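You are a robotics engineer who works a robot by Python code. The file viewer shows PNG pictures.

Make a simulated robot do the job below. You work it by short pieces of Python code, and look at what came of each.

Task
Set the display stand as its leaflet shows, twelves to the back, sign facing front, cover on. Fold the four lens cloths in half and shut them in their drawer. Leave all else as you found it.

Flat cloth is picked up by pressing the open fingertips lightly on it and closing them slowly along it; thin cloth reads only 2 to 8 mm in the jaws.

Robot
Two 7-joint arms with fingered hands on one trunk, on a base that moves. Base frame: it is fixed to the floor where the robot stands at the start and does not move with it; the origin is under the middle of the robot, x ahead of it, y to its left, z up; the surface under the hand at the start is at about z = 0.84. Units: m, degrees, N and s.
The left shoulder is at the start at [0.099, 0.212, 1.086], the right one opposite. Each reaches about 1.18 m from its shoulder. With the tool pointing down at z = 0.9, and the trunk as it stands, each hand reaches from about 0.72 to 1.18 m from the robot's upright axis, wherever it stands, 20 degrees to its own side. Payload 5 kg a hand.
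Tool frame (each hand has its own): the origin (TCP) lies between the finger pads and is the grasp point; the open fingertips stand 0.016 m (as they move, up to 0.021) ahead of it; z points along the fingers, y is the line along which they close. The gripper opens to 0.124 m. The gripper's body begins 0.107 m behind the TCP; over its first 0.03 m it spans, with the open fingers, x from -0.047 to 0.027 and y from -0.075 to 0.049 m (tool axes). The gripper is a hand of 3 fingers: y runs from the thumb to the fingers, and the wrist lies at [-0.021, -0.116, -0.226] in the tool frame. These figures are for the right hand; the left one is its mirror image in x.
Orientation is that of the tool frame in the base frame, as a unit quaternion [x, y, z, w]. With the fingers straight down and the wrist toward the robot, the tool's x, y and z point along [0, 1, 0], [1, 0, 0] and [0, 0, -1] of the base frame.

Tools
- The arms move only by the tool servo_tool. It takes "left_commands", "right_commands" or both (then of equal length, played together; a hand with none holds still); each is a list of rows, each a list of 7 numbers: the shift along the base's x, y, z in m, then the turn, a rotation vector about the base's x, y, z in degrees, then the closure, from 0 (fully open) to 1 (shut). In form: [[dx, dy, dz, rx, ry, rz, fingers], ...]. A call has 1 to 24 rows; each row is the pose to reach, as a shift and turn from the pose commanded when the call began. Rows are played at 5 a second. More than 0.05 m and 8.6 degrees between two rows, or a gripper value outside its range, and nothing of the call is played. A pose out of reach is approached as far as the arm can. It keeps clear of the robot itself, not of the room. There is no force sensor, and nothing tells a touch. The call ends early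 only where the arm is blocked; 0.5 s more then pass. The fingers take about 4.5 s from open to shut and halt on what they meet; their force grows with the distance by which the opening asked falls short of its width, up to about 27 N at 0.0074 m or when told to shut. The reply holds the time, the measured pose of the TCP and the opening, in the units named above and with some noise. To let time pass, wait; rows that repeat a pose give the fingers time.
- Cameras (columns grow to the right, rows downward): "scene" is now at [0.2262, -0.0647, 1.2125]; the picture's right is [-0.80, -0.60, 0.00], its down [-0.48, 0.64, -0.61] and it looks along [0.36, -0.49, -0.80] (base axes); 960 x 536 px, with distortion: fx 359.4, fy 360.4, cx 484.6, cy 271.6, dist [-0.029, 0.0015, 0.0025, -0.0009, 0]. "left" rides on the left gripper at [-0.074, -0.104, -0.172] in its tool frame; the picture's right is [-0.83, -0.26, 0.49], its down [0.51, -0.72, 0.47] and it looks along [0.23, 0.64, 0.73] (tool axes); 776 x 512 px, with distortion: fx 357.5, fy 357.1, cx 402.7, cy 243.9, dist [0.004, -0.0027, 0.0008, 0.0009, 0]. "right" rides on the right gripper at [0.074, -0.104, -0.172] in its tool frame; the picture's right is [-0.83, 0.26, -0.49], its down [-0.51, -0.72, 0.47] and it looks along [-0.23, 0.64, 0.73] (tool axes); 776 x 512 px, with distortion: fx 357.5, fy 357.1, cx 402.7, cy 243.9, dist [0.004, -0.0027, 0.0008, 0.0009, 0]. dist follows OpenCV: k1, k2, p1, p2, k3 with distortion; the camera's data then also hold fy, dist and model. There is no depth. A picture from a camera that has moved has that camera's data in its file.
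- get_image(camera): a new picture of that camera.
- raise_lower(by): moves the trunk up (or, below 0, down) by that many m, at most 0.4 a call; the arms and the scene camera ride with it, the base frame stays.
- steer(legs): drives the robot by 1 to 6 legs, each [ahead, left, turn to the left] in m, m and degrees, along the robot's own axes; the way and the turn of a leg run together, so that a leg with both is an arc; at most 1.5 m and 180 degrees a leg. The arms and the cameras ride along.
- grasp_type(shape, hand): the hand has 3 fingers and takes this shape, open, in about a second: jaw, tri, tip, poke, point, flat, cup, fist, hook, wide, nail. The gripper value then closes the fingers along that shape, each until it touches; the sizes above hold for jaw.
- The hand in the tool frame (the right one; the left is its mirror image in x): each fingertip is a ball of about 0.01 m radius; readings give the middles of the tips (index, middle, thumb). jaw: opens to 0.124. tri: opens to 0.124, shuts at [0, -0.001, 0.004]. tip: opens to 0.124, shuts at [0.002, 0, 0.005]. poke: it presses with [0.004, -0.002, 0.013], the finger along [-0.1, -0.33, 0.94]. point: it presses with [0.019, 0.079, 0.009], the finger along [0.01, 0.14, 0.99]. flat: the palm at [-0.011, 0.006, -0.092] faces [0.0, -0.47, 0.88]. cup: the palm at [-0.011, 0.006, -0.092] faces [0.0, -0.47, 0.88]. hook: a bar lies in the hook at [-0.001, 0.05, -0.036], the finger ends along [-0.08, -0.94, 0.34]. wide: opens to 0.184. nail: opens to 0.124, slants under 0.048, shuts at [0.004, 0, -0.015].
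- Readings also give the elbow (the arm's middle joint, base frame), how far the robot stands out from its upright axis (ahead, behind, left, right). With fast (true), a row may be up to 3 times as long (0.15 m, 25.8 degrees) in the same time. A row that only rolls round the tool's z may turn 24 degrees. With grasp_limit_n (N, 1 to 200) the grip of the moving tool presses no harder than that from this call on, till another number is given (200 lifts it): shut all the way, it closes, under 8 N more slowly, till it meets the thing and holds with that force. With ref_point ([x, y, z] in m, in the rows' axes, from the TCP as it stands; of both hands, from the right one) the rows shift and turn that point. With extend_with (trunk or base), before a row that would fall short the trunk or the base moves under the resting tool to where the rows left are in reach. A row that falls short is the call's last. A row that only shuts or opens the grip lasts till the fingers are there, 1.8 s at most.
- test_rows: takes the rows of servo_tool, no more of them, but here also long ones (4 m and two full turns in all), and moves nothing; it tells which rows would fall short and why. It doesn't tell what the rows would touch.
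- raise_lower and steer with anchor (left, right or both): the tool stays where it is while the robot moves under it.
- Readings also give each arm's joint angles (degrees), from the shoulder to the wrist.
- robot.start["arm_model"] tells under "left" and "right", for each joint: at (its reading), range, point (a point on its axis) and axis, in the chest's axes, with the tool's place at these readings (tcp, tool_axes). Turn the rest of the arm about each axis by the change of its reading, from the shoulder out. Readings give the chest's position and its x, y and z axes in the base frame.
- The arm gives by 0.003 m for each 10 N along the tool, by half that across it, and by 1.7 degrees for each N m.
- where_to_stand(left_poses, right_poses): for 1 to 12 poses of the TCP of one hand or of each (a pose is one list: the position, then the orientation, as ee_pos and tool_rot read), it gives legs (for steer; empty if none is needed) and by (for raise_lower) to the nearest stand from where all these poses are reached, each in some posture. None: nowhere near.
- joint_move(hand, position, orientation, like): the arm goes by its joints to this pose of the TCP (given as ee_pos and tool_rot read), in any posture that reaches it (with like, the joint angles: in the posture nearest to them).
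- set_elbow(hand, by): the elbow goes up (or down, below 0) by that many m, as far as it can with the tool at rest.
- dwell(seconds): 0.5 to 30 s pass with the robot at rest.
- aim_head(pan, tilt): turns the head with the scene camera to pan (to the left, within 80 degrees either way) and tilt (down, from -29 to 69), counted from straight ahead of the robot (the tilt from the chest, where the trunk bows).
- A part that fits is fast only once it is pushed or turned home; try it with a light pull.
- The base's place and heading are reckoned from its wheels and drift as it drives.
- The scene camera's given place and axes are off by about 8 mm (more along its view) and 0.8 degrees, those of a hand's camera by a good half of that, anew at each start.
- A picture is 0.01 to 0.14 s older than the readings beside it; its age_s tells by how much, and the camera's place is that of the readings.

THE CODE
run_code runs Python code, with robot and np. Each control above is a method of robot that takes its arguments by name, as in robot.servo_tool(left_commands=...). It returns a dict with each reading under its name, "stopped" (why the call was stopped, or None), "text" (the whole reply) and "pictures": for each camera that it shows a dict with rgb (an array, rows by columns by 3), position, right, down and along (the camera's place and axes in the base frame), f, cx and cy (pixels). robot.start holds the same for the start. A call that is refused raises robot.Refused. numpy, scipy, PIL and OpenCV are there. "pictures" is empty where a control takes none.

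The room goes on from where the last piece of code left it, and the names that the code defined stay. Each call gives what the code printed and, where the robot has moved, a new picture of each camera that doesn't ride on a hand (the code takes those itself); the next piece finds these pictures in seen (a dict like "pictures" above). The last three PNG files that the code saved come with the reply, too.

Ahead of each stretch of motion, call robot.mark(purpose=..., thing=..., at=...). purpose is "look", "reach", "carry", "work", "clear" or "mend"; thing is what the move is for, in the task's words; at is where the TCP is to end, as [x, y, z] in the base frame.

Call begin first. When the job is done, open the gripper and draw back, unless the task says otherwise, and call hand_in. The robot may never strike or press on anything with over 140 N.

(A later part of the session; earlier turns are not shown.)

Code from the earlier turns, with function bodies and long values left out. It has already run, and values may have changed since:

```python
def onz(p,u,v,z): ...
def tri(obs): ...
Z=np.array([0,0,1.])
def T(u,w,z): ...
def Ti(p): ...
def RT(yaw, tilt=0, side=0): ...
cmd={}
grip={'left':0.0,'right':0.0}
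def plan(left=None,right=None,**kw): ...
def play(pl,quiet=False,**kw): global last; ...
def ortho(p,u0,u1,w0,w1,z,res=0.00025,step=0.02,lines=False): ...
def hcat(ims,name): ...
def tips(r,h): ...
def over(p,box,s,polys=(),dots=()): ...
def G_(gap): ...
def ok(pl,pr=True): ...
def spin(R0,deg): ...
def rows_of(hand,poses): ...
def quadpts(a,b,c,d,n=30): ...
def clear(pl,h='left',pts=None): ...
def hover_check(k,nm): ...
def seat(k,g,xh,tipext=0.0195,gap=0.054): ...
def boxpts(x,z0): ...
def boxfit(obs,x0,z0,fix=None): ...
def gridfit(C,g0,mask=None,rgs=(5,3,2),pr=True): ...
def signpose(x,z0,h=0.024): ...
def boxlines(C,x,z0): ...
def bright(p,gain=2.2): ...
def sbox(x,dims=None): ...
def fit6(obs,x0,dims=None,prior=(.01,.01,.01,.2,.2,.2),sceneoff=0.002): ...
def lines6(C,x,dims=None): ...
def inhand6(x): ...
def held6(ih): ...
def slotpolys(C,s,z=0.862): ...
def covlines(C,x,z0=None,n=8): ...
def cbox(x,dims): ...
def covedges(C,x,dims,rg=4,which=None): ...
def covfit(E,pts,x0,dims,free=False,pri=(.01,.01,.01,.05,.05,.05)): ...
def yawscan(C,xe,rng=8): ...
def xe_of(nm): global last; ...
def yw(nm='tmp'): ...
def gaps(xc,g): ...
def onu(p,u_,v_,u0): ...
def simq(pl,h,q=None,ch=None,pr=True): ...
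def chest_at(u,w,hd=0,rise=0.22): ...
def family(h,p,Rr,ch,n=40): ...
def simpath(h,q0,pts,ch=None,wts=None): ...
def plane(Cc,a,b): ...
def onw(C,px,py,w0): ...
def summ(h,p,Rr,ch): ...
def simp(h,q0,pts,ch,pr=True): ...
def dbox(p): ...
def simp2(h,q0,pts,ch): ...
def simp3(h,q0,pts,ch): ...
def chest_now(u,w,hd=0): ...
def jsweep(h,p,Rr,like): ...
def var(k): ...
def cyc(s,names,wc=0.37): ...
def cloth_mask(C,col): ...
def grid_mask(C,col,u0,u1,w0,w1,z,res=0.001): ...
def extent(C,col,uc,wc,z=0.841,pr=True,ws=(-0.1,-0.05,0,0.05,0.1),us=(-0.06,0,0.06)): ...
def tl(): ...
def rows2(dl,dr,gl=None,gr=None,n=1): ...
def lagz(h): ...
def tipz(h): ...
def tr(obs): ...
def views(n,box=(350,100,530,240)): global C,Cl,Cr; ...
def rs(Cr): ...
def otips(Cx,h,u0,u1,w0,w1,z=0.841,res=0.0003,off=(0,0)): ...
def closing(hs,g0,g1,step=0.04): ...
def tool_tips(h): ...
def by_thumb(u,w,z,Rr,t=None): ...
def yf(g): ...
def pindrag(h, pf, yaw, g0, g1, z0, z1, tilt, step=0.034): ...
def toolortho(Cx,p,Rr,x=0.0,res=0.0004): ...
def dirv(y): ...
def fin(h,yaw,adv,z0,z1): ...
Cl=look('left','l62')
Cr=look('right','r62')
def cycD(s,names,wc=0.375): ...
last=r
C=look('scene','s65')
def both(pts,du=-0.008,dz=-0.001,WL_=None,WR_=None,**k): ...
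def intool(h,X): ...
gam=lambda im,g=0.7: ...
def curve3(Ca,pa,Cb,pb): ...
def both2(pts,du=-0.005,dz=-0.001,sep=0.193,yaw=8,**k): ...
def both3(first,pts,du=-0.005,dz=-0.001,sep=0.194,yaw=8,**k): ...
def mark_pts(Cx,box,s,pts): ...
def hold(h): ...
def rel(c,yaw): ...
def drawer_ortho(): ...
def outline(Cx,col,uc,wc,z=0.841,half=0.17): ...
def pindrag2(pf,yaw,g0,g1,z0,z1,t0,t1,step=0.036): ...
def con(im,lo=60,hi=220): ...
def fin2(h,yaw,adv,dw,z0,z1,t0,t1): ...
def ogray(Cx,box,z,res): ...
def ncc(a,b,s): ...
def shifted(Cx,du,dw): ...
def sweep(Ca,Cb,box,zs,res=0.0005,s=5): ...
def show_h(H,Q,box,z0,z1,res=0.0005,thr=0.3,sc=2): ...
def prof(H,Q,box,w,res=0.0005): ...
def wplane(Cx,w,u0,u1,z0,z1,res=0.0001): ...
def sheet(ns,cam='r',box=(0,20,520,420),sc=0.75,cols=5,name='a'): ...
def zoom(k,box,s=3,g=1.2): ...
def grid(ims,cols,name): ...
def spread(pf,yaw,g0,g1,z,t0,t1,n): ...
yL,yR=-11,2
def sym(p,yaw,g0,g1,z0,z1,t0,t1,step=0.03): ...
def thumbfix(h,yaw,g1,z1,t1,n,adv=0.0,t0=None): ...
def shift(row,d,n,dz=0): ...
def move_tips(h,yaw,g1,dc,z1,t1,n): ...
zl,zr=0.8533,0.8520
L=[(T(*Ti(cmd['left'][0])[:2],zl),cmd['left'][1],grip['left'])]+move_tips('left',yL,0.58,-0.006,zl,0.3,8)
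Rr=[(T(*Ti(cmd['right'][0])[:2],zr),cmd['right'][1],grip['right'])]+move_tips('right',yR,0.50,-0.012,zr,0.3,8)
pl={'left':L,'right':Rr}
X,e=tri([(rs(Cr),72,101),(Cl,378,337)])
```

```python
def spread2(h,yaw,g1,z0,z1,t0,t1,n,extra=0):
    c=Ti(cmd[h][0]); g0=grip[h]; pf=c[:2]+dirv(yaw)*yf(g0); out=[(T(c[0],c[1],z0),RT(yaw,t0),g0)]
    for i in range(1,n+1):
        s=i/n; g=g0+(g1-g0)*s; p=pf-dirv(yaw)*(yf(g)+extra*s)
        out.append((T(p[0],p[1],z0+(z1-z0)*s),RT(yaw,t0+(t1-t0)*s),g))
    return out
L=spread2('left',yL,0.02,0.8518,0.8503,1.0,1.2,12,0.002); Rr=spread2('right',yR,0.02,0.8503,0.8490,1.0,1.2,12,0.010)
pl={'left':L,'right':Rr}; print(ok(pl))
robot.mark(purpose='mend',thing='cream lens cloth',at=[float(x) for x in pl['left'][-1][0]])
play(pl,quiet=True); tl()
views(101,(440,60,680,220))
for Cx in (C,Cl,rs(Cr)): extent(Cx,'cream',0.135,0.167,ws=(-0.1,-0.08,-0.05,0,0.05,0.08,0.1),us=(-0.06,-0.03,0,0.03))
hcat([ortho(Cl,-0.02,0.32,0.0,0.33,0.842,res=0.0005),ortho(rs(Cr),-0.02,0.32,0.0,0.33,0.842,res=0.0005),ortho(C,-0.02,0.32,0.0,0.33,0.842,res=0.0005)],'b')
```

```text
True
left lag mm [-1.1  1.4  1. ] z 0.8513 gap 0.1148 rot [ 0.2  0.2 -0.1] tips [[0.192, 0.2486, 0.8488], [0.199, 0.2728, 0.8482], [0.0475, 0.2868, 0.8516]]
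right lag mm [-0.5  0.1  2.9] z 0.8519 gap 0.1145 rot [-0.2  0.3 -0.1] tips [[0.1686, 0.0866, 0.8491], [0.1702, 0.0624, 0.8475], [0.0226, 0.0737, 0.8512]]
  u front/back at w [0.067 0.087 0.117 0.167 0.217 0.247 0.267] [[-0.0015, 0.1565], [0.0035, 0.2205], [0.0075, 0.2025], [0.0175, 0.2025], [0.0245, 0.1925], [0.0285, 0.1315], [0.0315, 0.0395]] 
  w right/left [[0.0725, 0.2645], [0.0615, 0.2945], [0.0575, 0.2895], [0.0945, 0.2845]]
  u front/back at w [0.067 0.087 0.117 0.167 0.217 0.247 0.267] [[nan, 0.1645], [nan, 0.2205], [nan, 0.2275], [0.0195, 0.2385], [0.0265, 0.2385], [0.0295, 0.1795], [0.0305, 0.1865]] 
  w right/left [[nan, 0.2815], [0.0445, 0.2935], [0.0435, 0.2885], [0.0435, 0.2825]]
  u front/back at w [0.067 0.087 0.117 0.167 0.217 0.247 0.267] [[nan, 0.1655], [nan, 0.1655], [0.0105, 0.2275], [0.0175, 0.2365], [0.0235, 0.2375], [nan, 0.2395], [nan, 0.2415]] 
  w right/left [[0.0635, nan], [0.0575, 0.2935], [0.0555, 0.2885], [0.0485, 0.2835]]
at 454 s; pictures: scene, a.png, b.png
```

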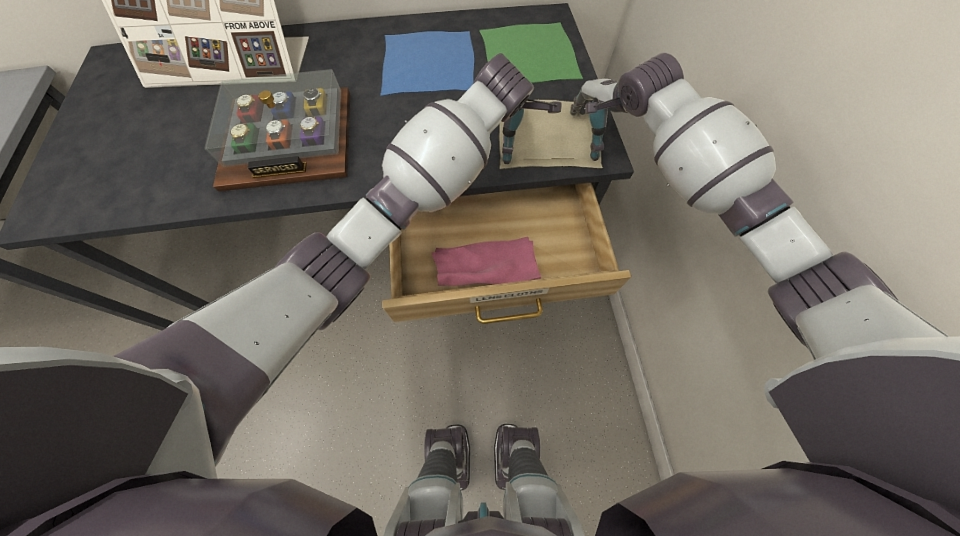

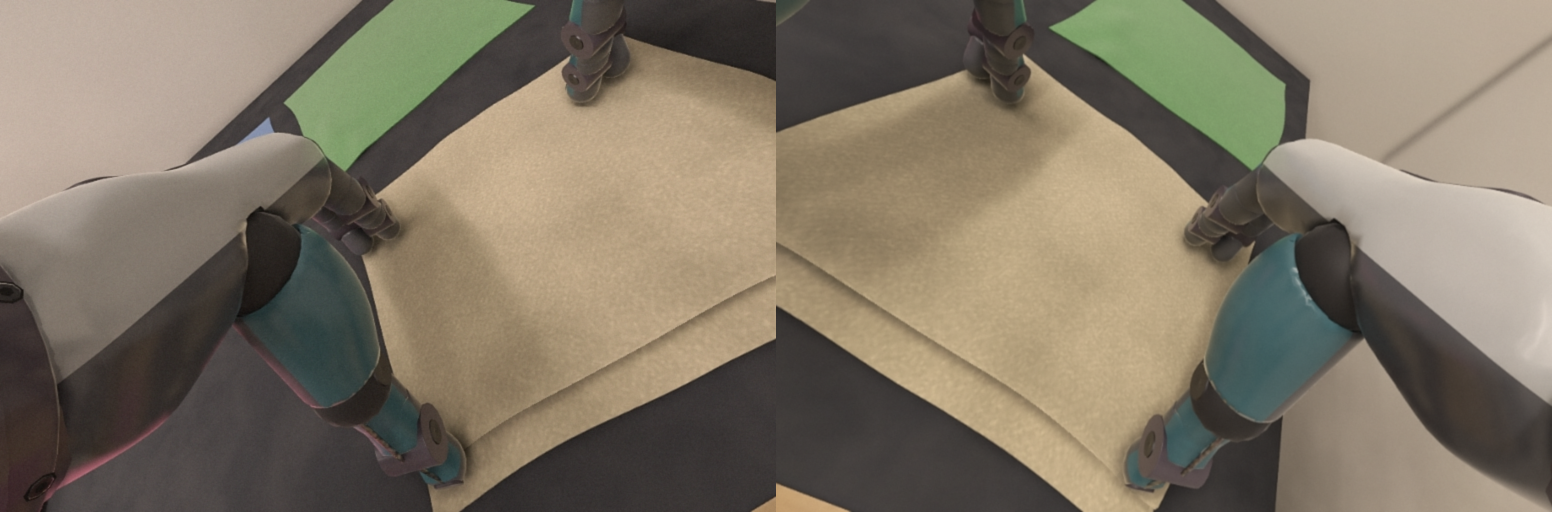

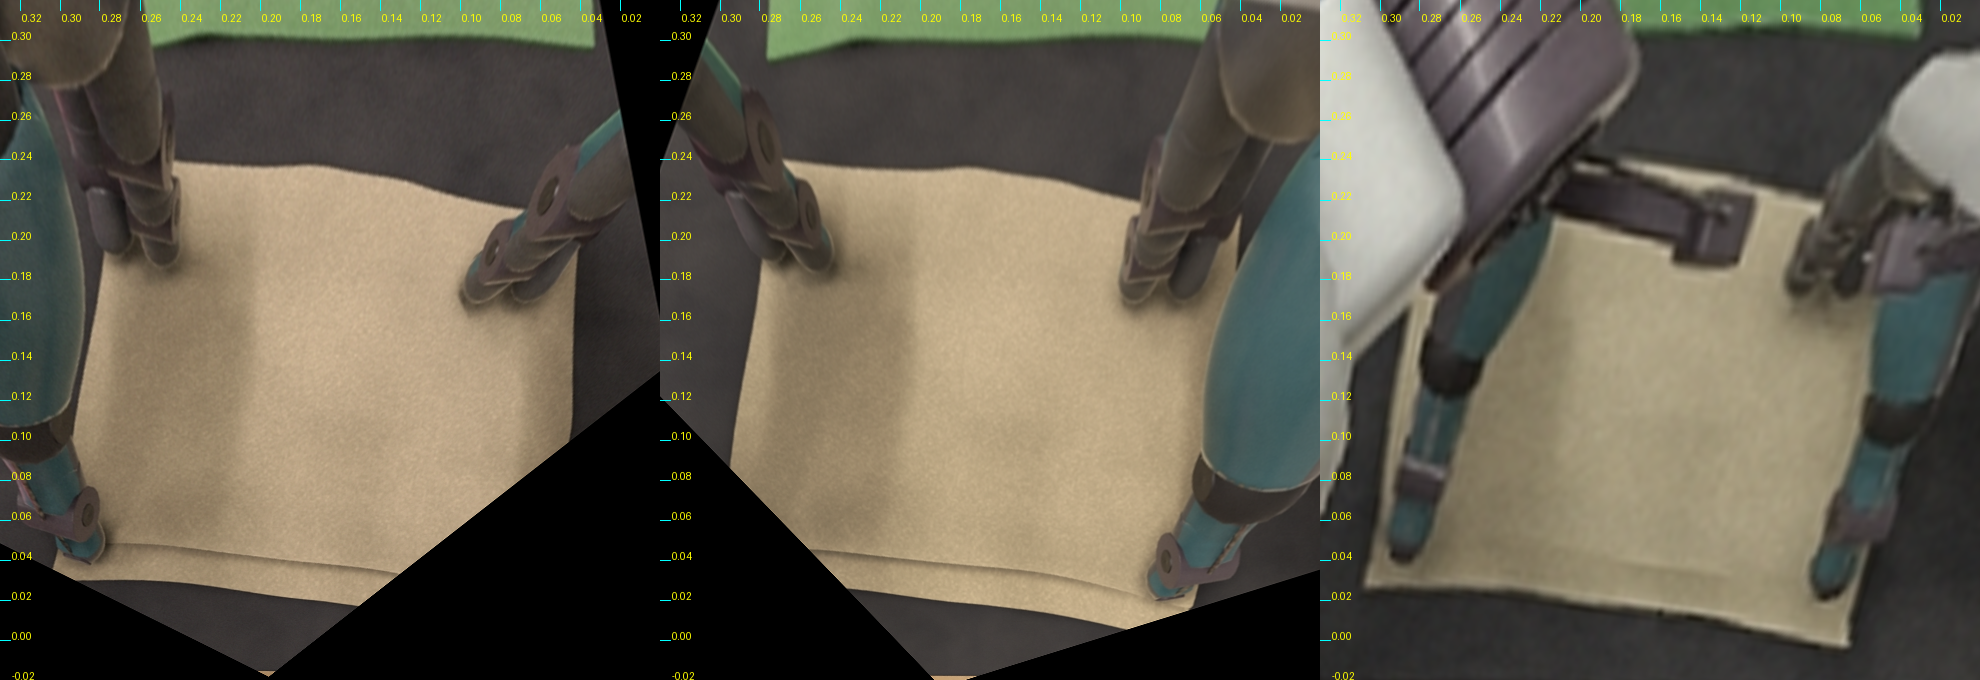

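```python
def tz():
    for h in ('left','right'):
        t=tips(last,h); tt=np.array(last[h+'_fingertips']); p=Ti(np.array(last[h+'_ee_pos'])); c=Ti(cmd[h][0])
        print(h,'lag',np.round((p-c)*1000,1),'z %.4f gap %.4f'%(p[2],last[h+'_finger_gap']),'h I,M,T',np.round((t[:,2]-0.84)*1000,1),'toolz',np.round(tt[:,2]*1000,1),'tooly',np.round(tt[:,1]*1000,1),'u',np.round([Ti(x)[0] for x in t],4))
G40=G_(0.040); print(G40,yf(G40))
yL,yR=-10,-3
pL=np.array([0.1155,0.264]); pR=np.array([0.0875,0.074])
cl,cr=cmd['left'][0],cmd['right'][0]
pl=plan([dict(p=cl+0.016*Z,n=2.5),dict(p=T(*pL,0.866),R=RT(yL,-3.5),g=G40,n=15),dict(p=T(*pL,0.8540),n=2.5)],
        [dict(p=cr+0.017*Z,n=2.5),dict(p=T(*pR,0.866),R=RT(yR,-3.5),g=G40,n=15),dict(p=T(*pR,0.8525),n=2.5)],smooth=0.4)
print(len(pl['left']),ok(pl))
assert ok(pl)
robot.mark(purpose='reach',thing='cream lens cloth',at=[float(x) for x in pl['left'][-1][0]])
play(pl,quiet=True,grasp_limit_n=16); tz()
views(102,(440,60,680,220))
grid([zoom('r102',(0,30,280,240)),zoom('l102',(496,10,776,220))],2,'b')
```

```text
0.6787148594377509 0.029660268982908383
21 True
left lag [-0.6  1.1  1.5] z 0.8555 gap 0.0371 h I,M,T [ 8.7  8.9 13.2] toolz [5.2 5.  4. ] tooly [ 28.3  29.2 -30.7] u [0.1411 0.1459 0.0845]
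right lag [-0.5  0.1  2.4] z 0.8549 gap 0.0396 h I,M,T [ 7.9  8.9 12.9] toolz [5.3 4.3 3.8] tooly [ 29.5  29.5 -30.6] u [0.1165 0.1153 0.0563]
at 461 s; pictures: scene, a.png, b.png
```

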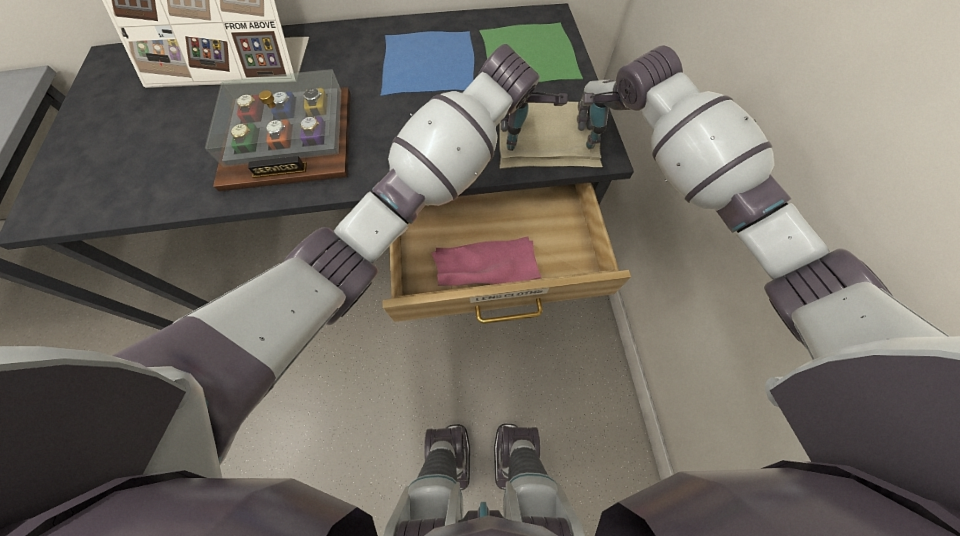

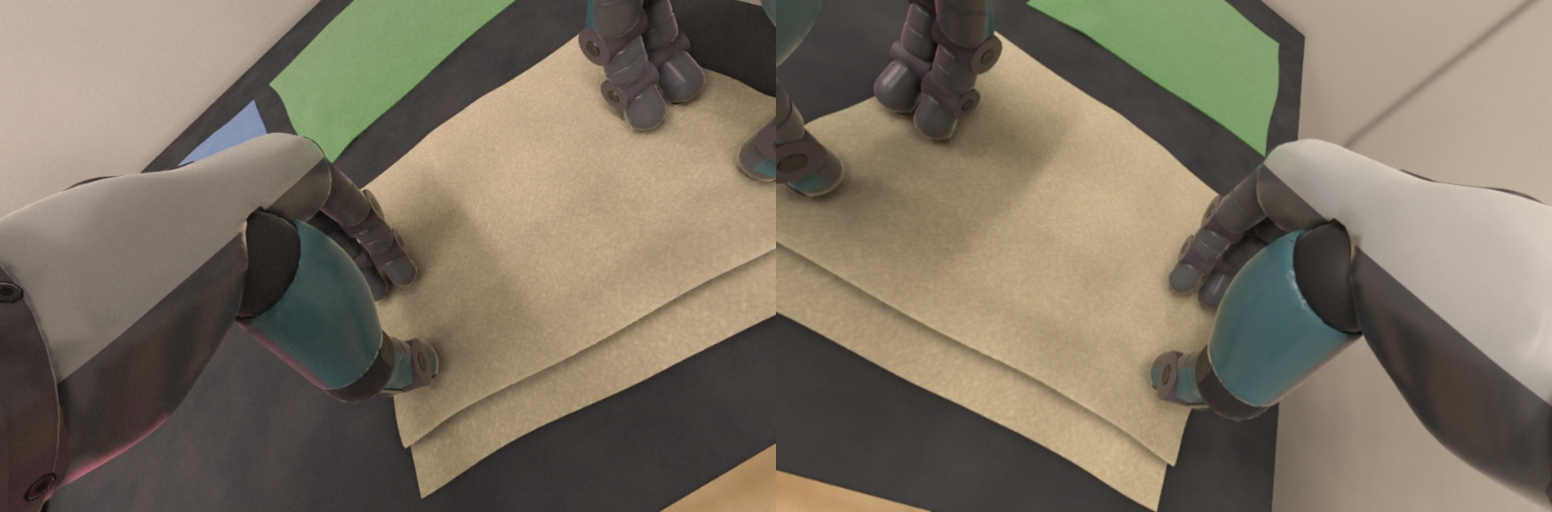

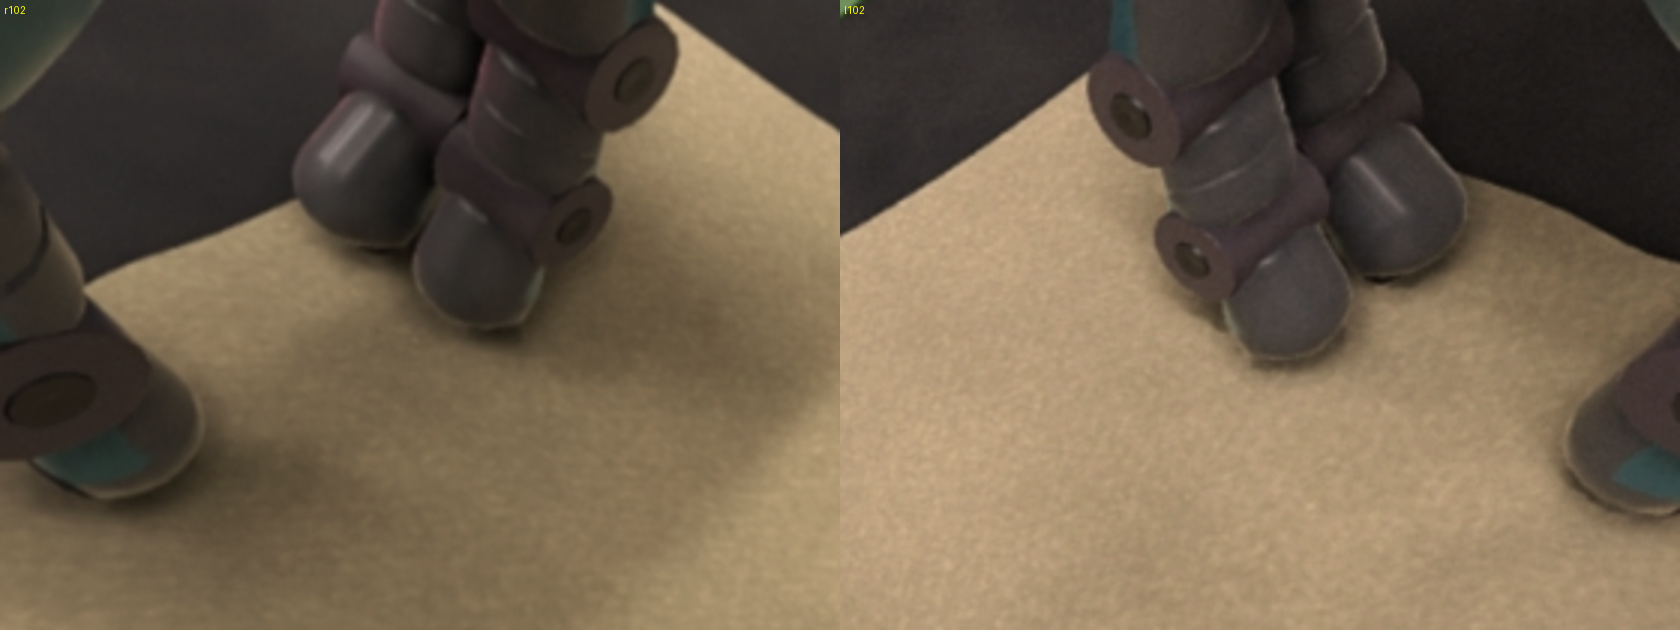

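```python
pl=rows2(-0.002*Z,-0.002*Z,n=1)
play(pl,quiet=True); tz()
views(103,(440,60,680,220))
grid([zoom('r103',(0,30,280,240)),zoom('l103',(496,10,776,220))],2,'b')
```

```text
left lag [-0.9  1.3  2.9] z 0.8549 gap 0.0389 h I,M,T [ 7.9  8.6 12.5] toolz [5.4 4.8 4. ] tooly [ 29.9  28.8 -30.7] u [0.142  0.1453 0.0842]
right lag [-0.6 -0.4  3.9] z 0.8544 gap 0.0403 h I,M,T [ 7.6  9.  12.3] toolz [5.2 3.7 3.8] tooly [ 29.2  29.9 -30.6] u [0.1163 0.1157 0.0562]
at 461 s; pictures: scene, a.png, b.png
```

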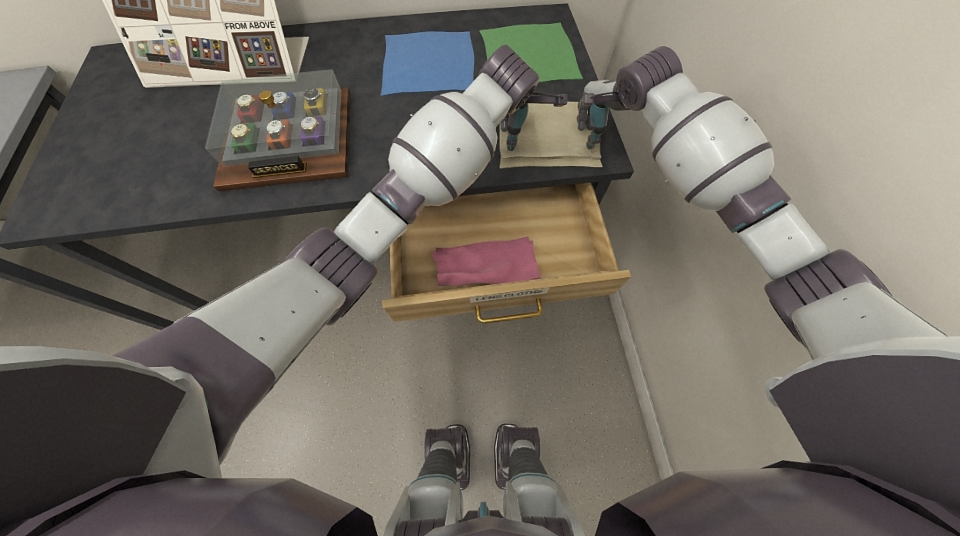

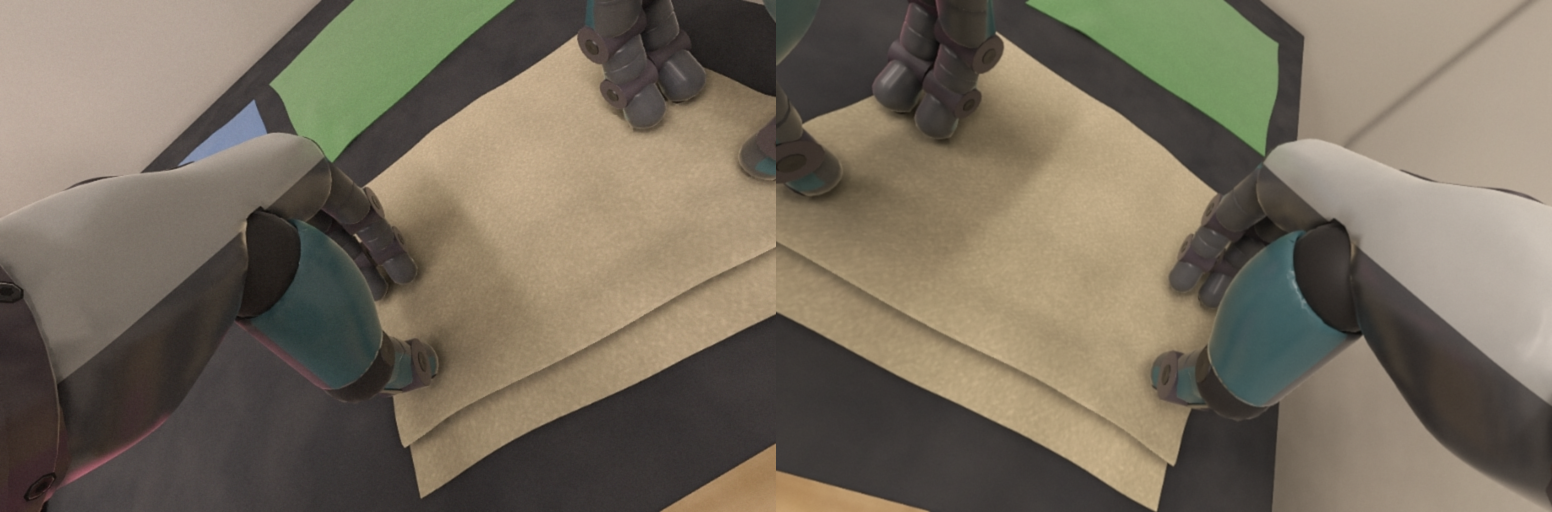

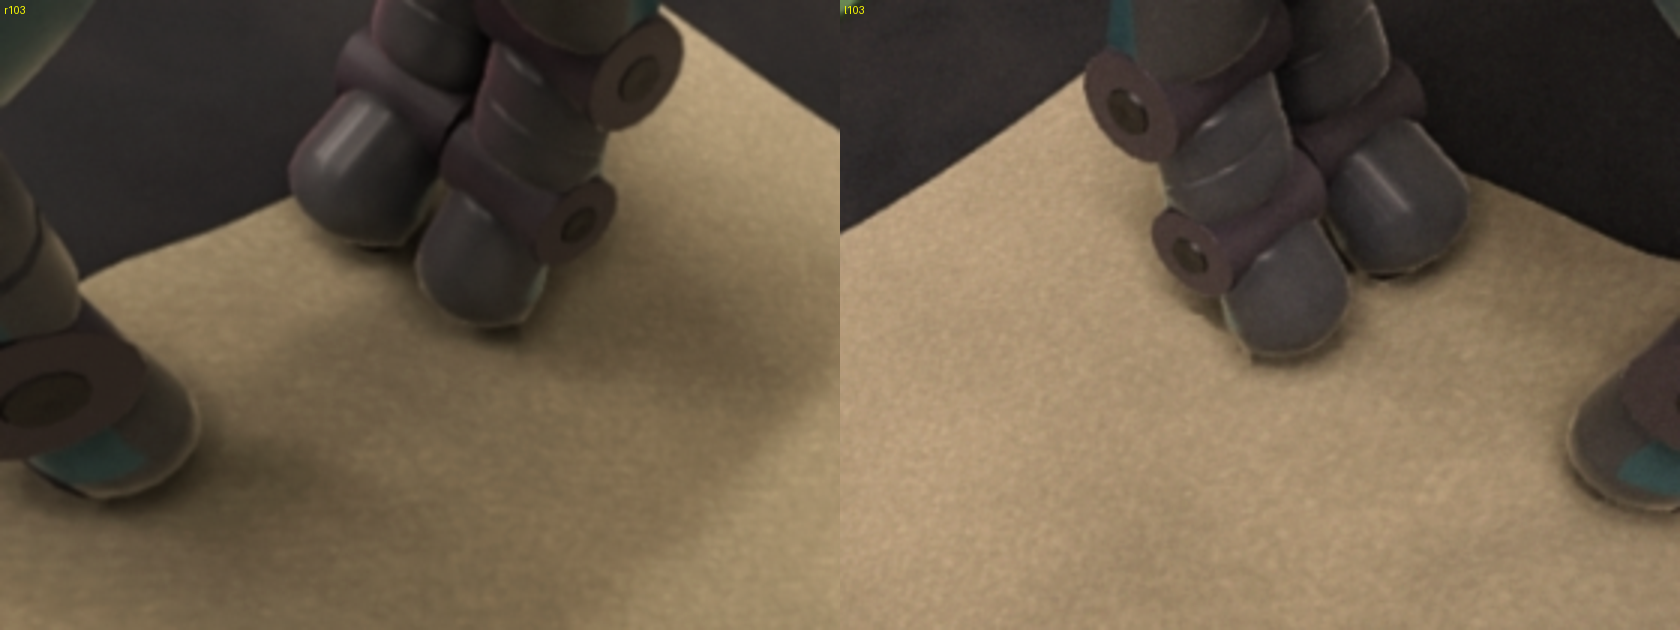

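```python
zL,zR=0.8510,0.8496
pl={'left':[(T(*pL,zL),RT(yL,-0.9),G40)]*2+sym(pL,yL,G40,0.83,zL,zL-0.0003,-0.9,-0.4,0.025),'right':[(T(*pR,zR),RT(yR,-0.9),G40)]*2+sym(pR,yR,G40,0.83,zR,zR-0.0003,-0.9,-0.4,0.025)}
robot.mark(purpose='reach',thing='cream lens cloth',at=[float(x) for x in pl['left'][-1][0]])
play(pl,quiet=True); tz()
views(104,(440,60,680,220))
grid([zoom('r104',(0,30,280,240)),zoom('l104',(496,10,776,220))],2,'b')
for Cx in (C,Cl,rs(Cr)): extent(Cx,'cream',0.135,0.167,ws=(-0.1,-0.08,-0.05,0,0.05,0.08,0.1),us=(-0.06,-0.03,0,0.03))
```

```text
left lag [-0.7  1.2  1.2] z 0.8519 gap 0.0191 h I,M,T [ 8.4  8.2 11.7] toolz [3.4 3.6 0.2] tooly [13.2 17.5 -6.4] u [0.1262 0.1347 0.1082]
right lag [-0.6  0.3  2.7] z 0.8520 gap 0.0166 h I,M,T [ 8.5  8.  10.1] toolz [3.4 3.8 2. ] tooly [ 14.1  18.5 -12.8] u [0.1014 0.1045 0.0741]
  u front/back at w [0.067 0.087 0.117 0.167 0.217 0.247 0.267] [[0.0005, 0.2075], [0.0035, 0.2105], [0.0105, 0.1845], [0.0175, 0.2025], [0.0245, 0.1655], [0.0285, 0.0875], [0.0315, 0.0845]] 
  w right/left [[0.0865, 0.2975], [0.0905, 0.2915], [0.0895, 0.2895], [0.0785, 0.2175]]
  u front/back at w [0.067 0.087 0.117 0.167 0.217 0.247 0.267] [[0.0985, 0.2055], [nan, 0.2095], [nan, 0.2165], [0.0195, 0.2265], [0.0255, 0.2255], [0.0305, 0.1835], [0.0315, 0.0935]] 
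  w right/left [[0.0875, 0.3015], [0.0455, 0.2205], [0.0875, 0.2335], [0.0655, 0.2395]]
  u front/back at w [0.067 0.087 0.117 0.167 0.217 0.247 0.267] [[nan, 0.0695], [0.0055, 0.2095], [0.0115, 0.2165], [nan, 0.2255], [0.0235, 0.2245], [nan, 0.2235], [nan, 0.2245]] 
  w right/left [[0.0855, nan], [0.0555, 0.2265], [0.0915, 0.2305], [0.0805, 0.2475]]
at 463 s; pictures: scene, a.png, b.png
```

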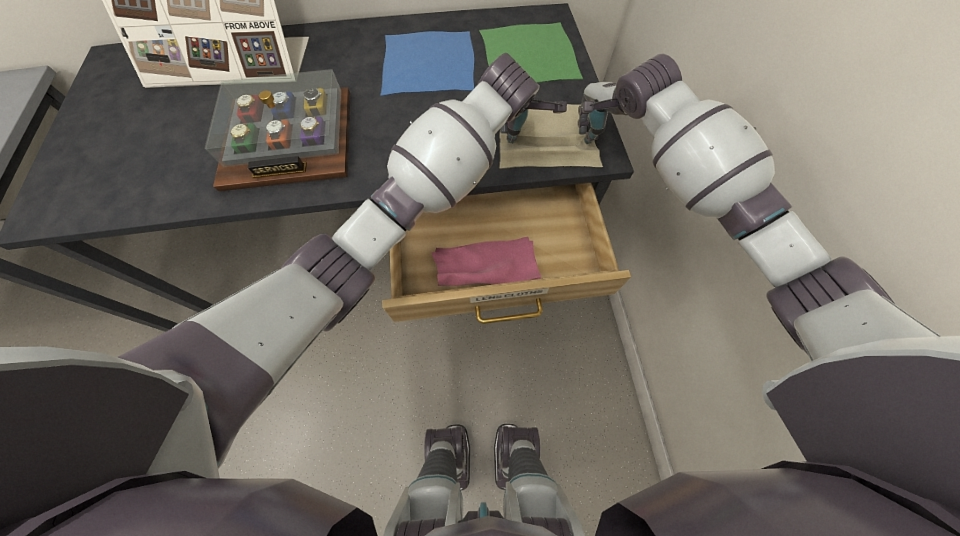

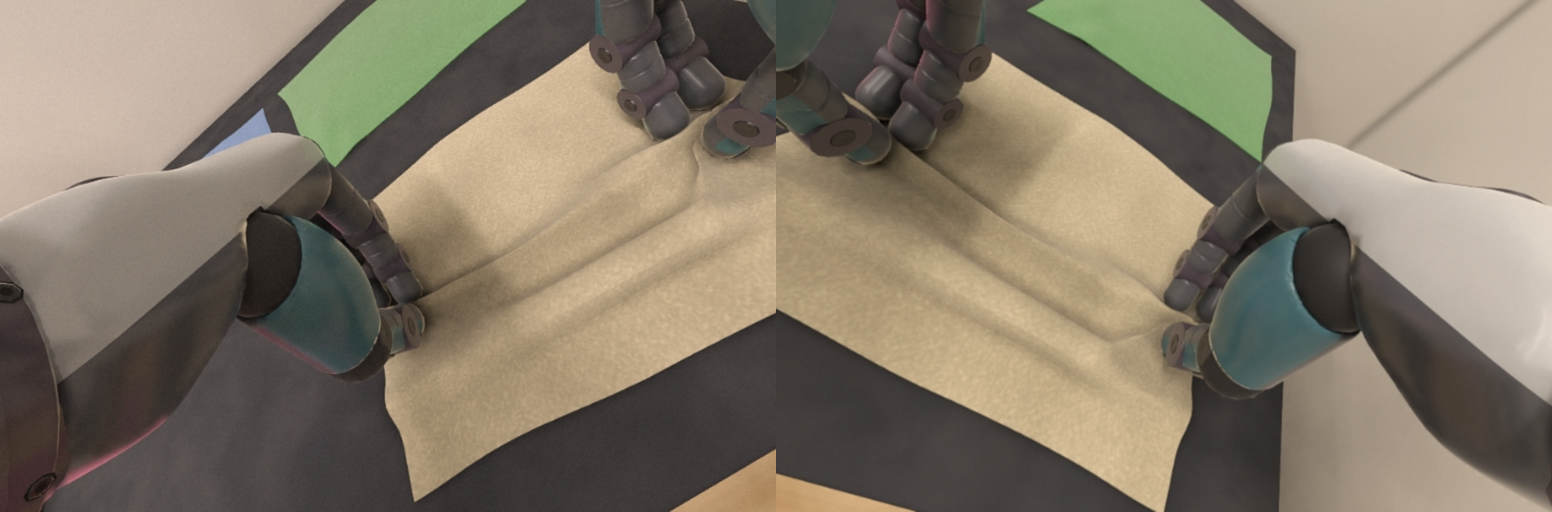

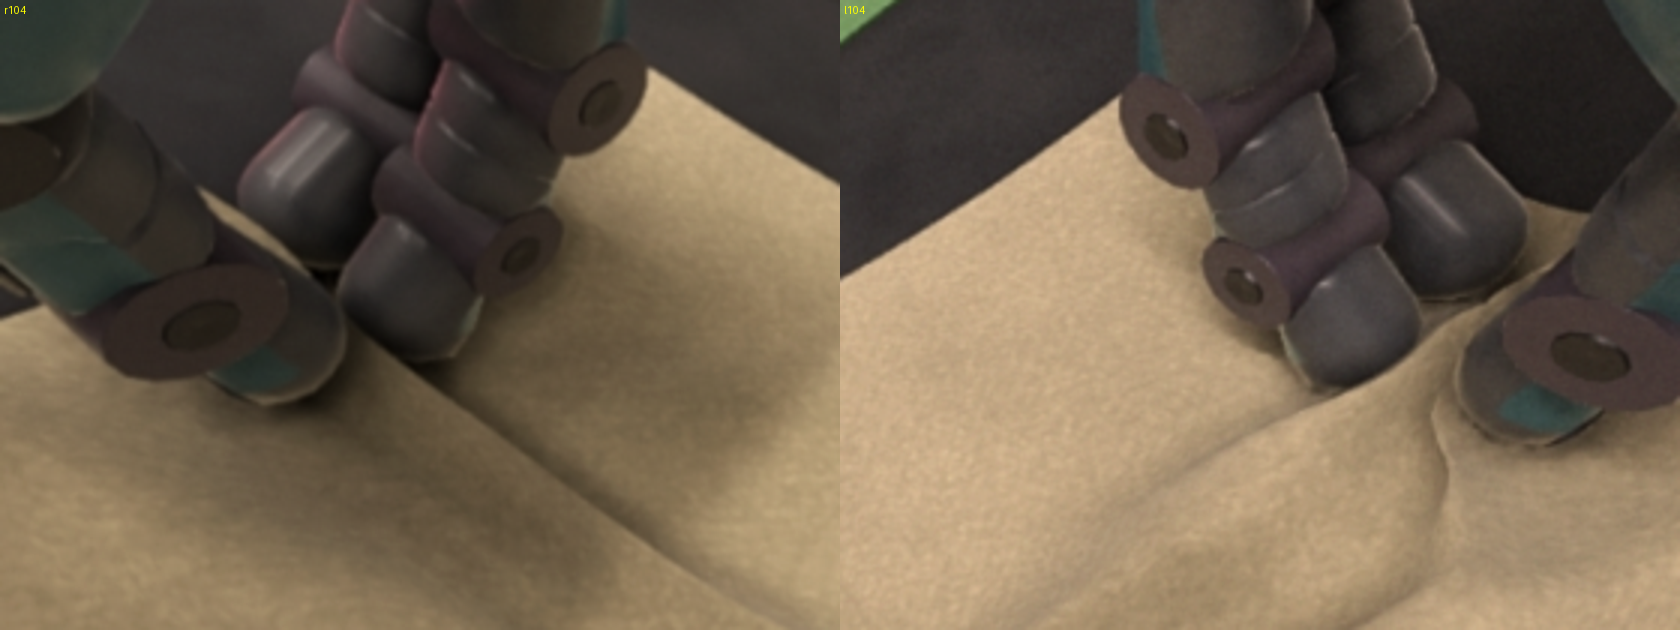

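```python
pl={'left':[(T(*pL,0.8525),RT(yL,-1.5),0.82),(T(*pL,0.8535),RT(yL,-3),0.80),(T(*pL,0.8535),RT(yL,-3),0.80)],'right':[(T(*pR,0.8510),RT(yR,-1.5),0.83),(T(*pR,0.8520),RT(yR,-3),0.83),(T(*pR,0.8520),RT(yR,-3),0.83)]}
play(pl,quiet=True); tz()
views(105,(440,60,680,220))
grid([zoom('r105',(0,30,280,240)),zoom('l105',(496,10,776,220))],2,'b')
```

```text
left lag [-0.3  1.1  1.4] z 0.8549 gap 0.0256 h I,M,T [ 8.8  8.9 11.5] toolz [5.  4.9 4.6] tooly [ 22.5  22.3 -23.3] u [0.1355 0.1396 0.0918]
right lag [-0.5  0.1  2.3] z 0.8543 gap 0.0216 h I,M,T [ 8.1  8.6 11.2] toolz [5.2 4.6 4.1] tooly [ 21.1  20.6 -20.6] u [0.1082 0.1065 0.0662]
at 465 s; pictures: scene, a.png, b.png
```

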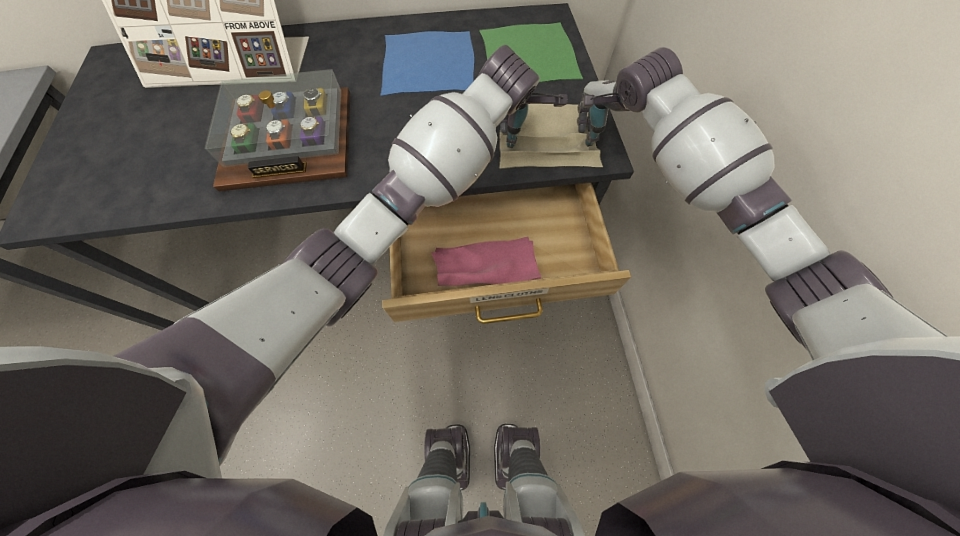

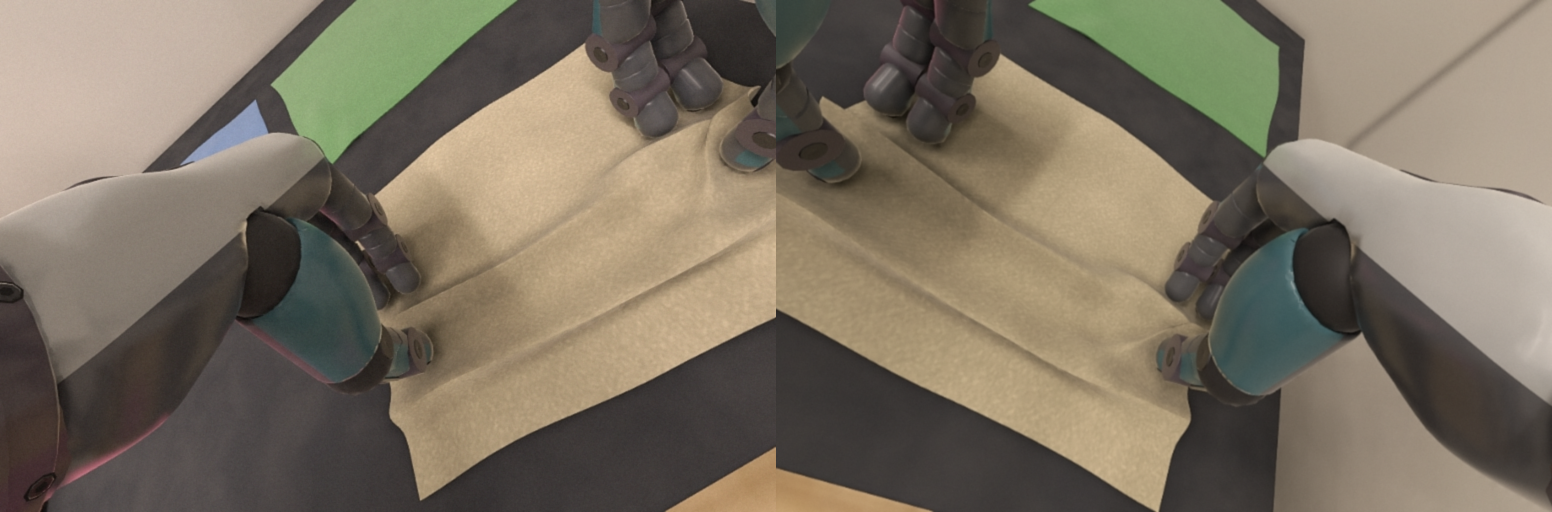

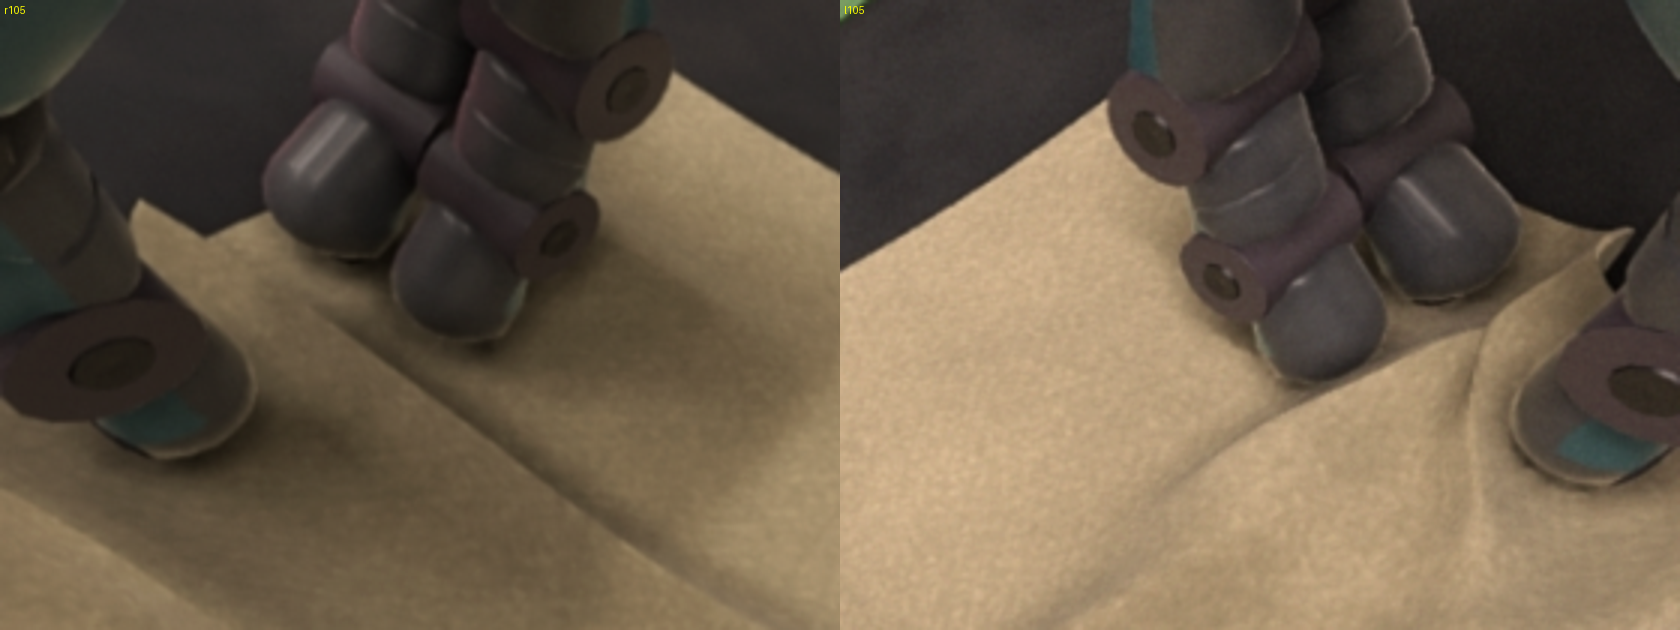

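```python
zL,zR=0.8519,0.8505
def closing(p,yaw,g0,z,t,n=10):
    return [(T(*p,z),RT(yaw,t),g0)]*2+[(T(*p,z-0.0006*i/n),RT(yaw,t+0.8*i/n),g0+(1-g0)*i/n) for i in range(1,n+1)]+[(T(*p,z-0.0006),RT(yaw,t+0.8),1.0)]*2
pl={'left':closing(pL,yL,0.80,zL,-1.5),'right':closing(pR,yR,0.83,zR,-1.5)}
robot.mark(purpose='reach',thing='cream lens cloth',at=[float(x) for x in pl['left'][-1][0]])
play(pl,quiet=True,grasp_limit_n=16); tz()
views(106,(440,60,680,220))
pl=rows2(0.03*Z,0.03*Z,n=4)
robot.mark(purpose='carry',thing='cream lens cloth',at=[float(x) for x in pl['left'][-1][0]])
play(pl,quiet=True); tz()
views(107,(440,60,680,220))
grid([zoom('r106',(0,30,280,240)),zoom('l106',(496,10,776,220)),zoom('r107',(0,30,280,240)),zoom('l107',(496,10,776,220))],2,'b')
```

```text
left lag [-0.4  0.9  2. ] z 0.8533 gap 0.0101 h I,M,T [ 9.3 10.6 12.5] toolz [3.8 2.5 0.9] tooly [11.8 12.6 -6.4] u [0.1253 0.13   0.1086]
right lag [-0.5 -0.3  1.7] z 0.8516 gap 0.0130 h I,M,T [ 8.6  8.9 11.6] toolz [2.8 2.6 0.1] tooly [12.9 11.4 -6.2] u [0.1003 0.0975 0.0809]
left lag [-0.7  1.5  0.9] z 0.8822 gap 0.0043 h I,M,T [38.2 39.2 40.8] toolz [3.8 2.9 1.5] tooly [11.   9.5 -6.2] u [0.1241 0.1267 0.1084]
right lag [-1.   0.6  1.4] z 0.8813 gap 0.0086 h I,M,T [36.8 37.8 39.6] toolz [4.3 3.3 1.8] tooly [13.8 10.3 -6.1] u [0.1007 0.096  0.0805]
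at 470 s; pictures: scene, a.png, b.png
```

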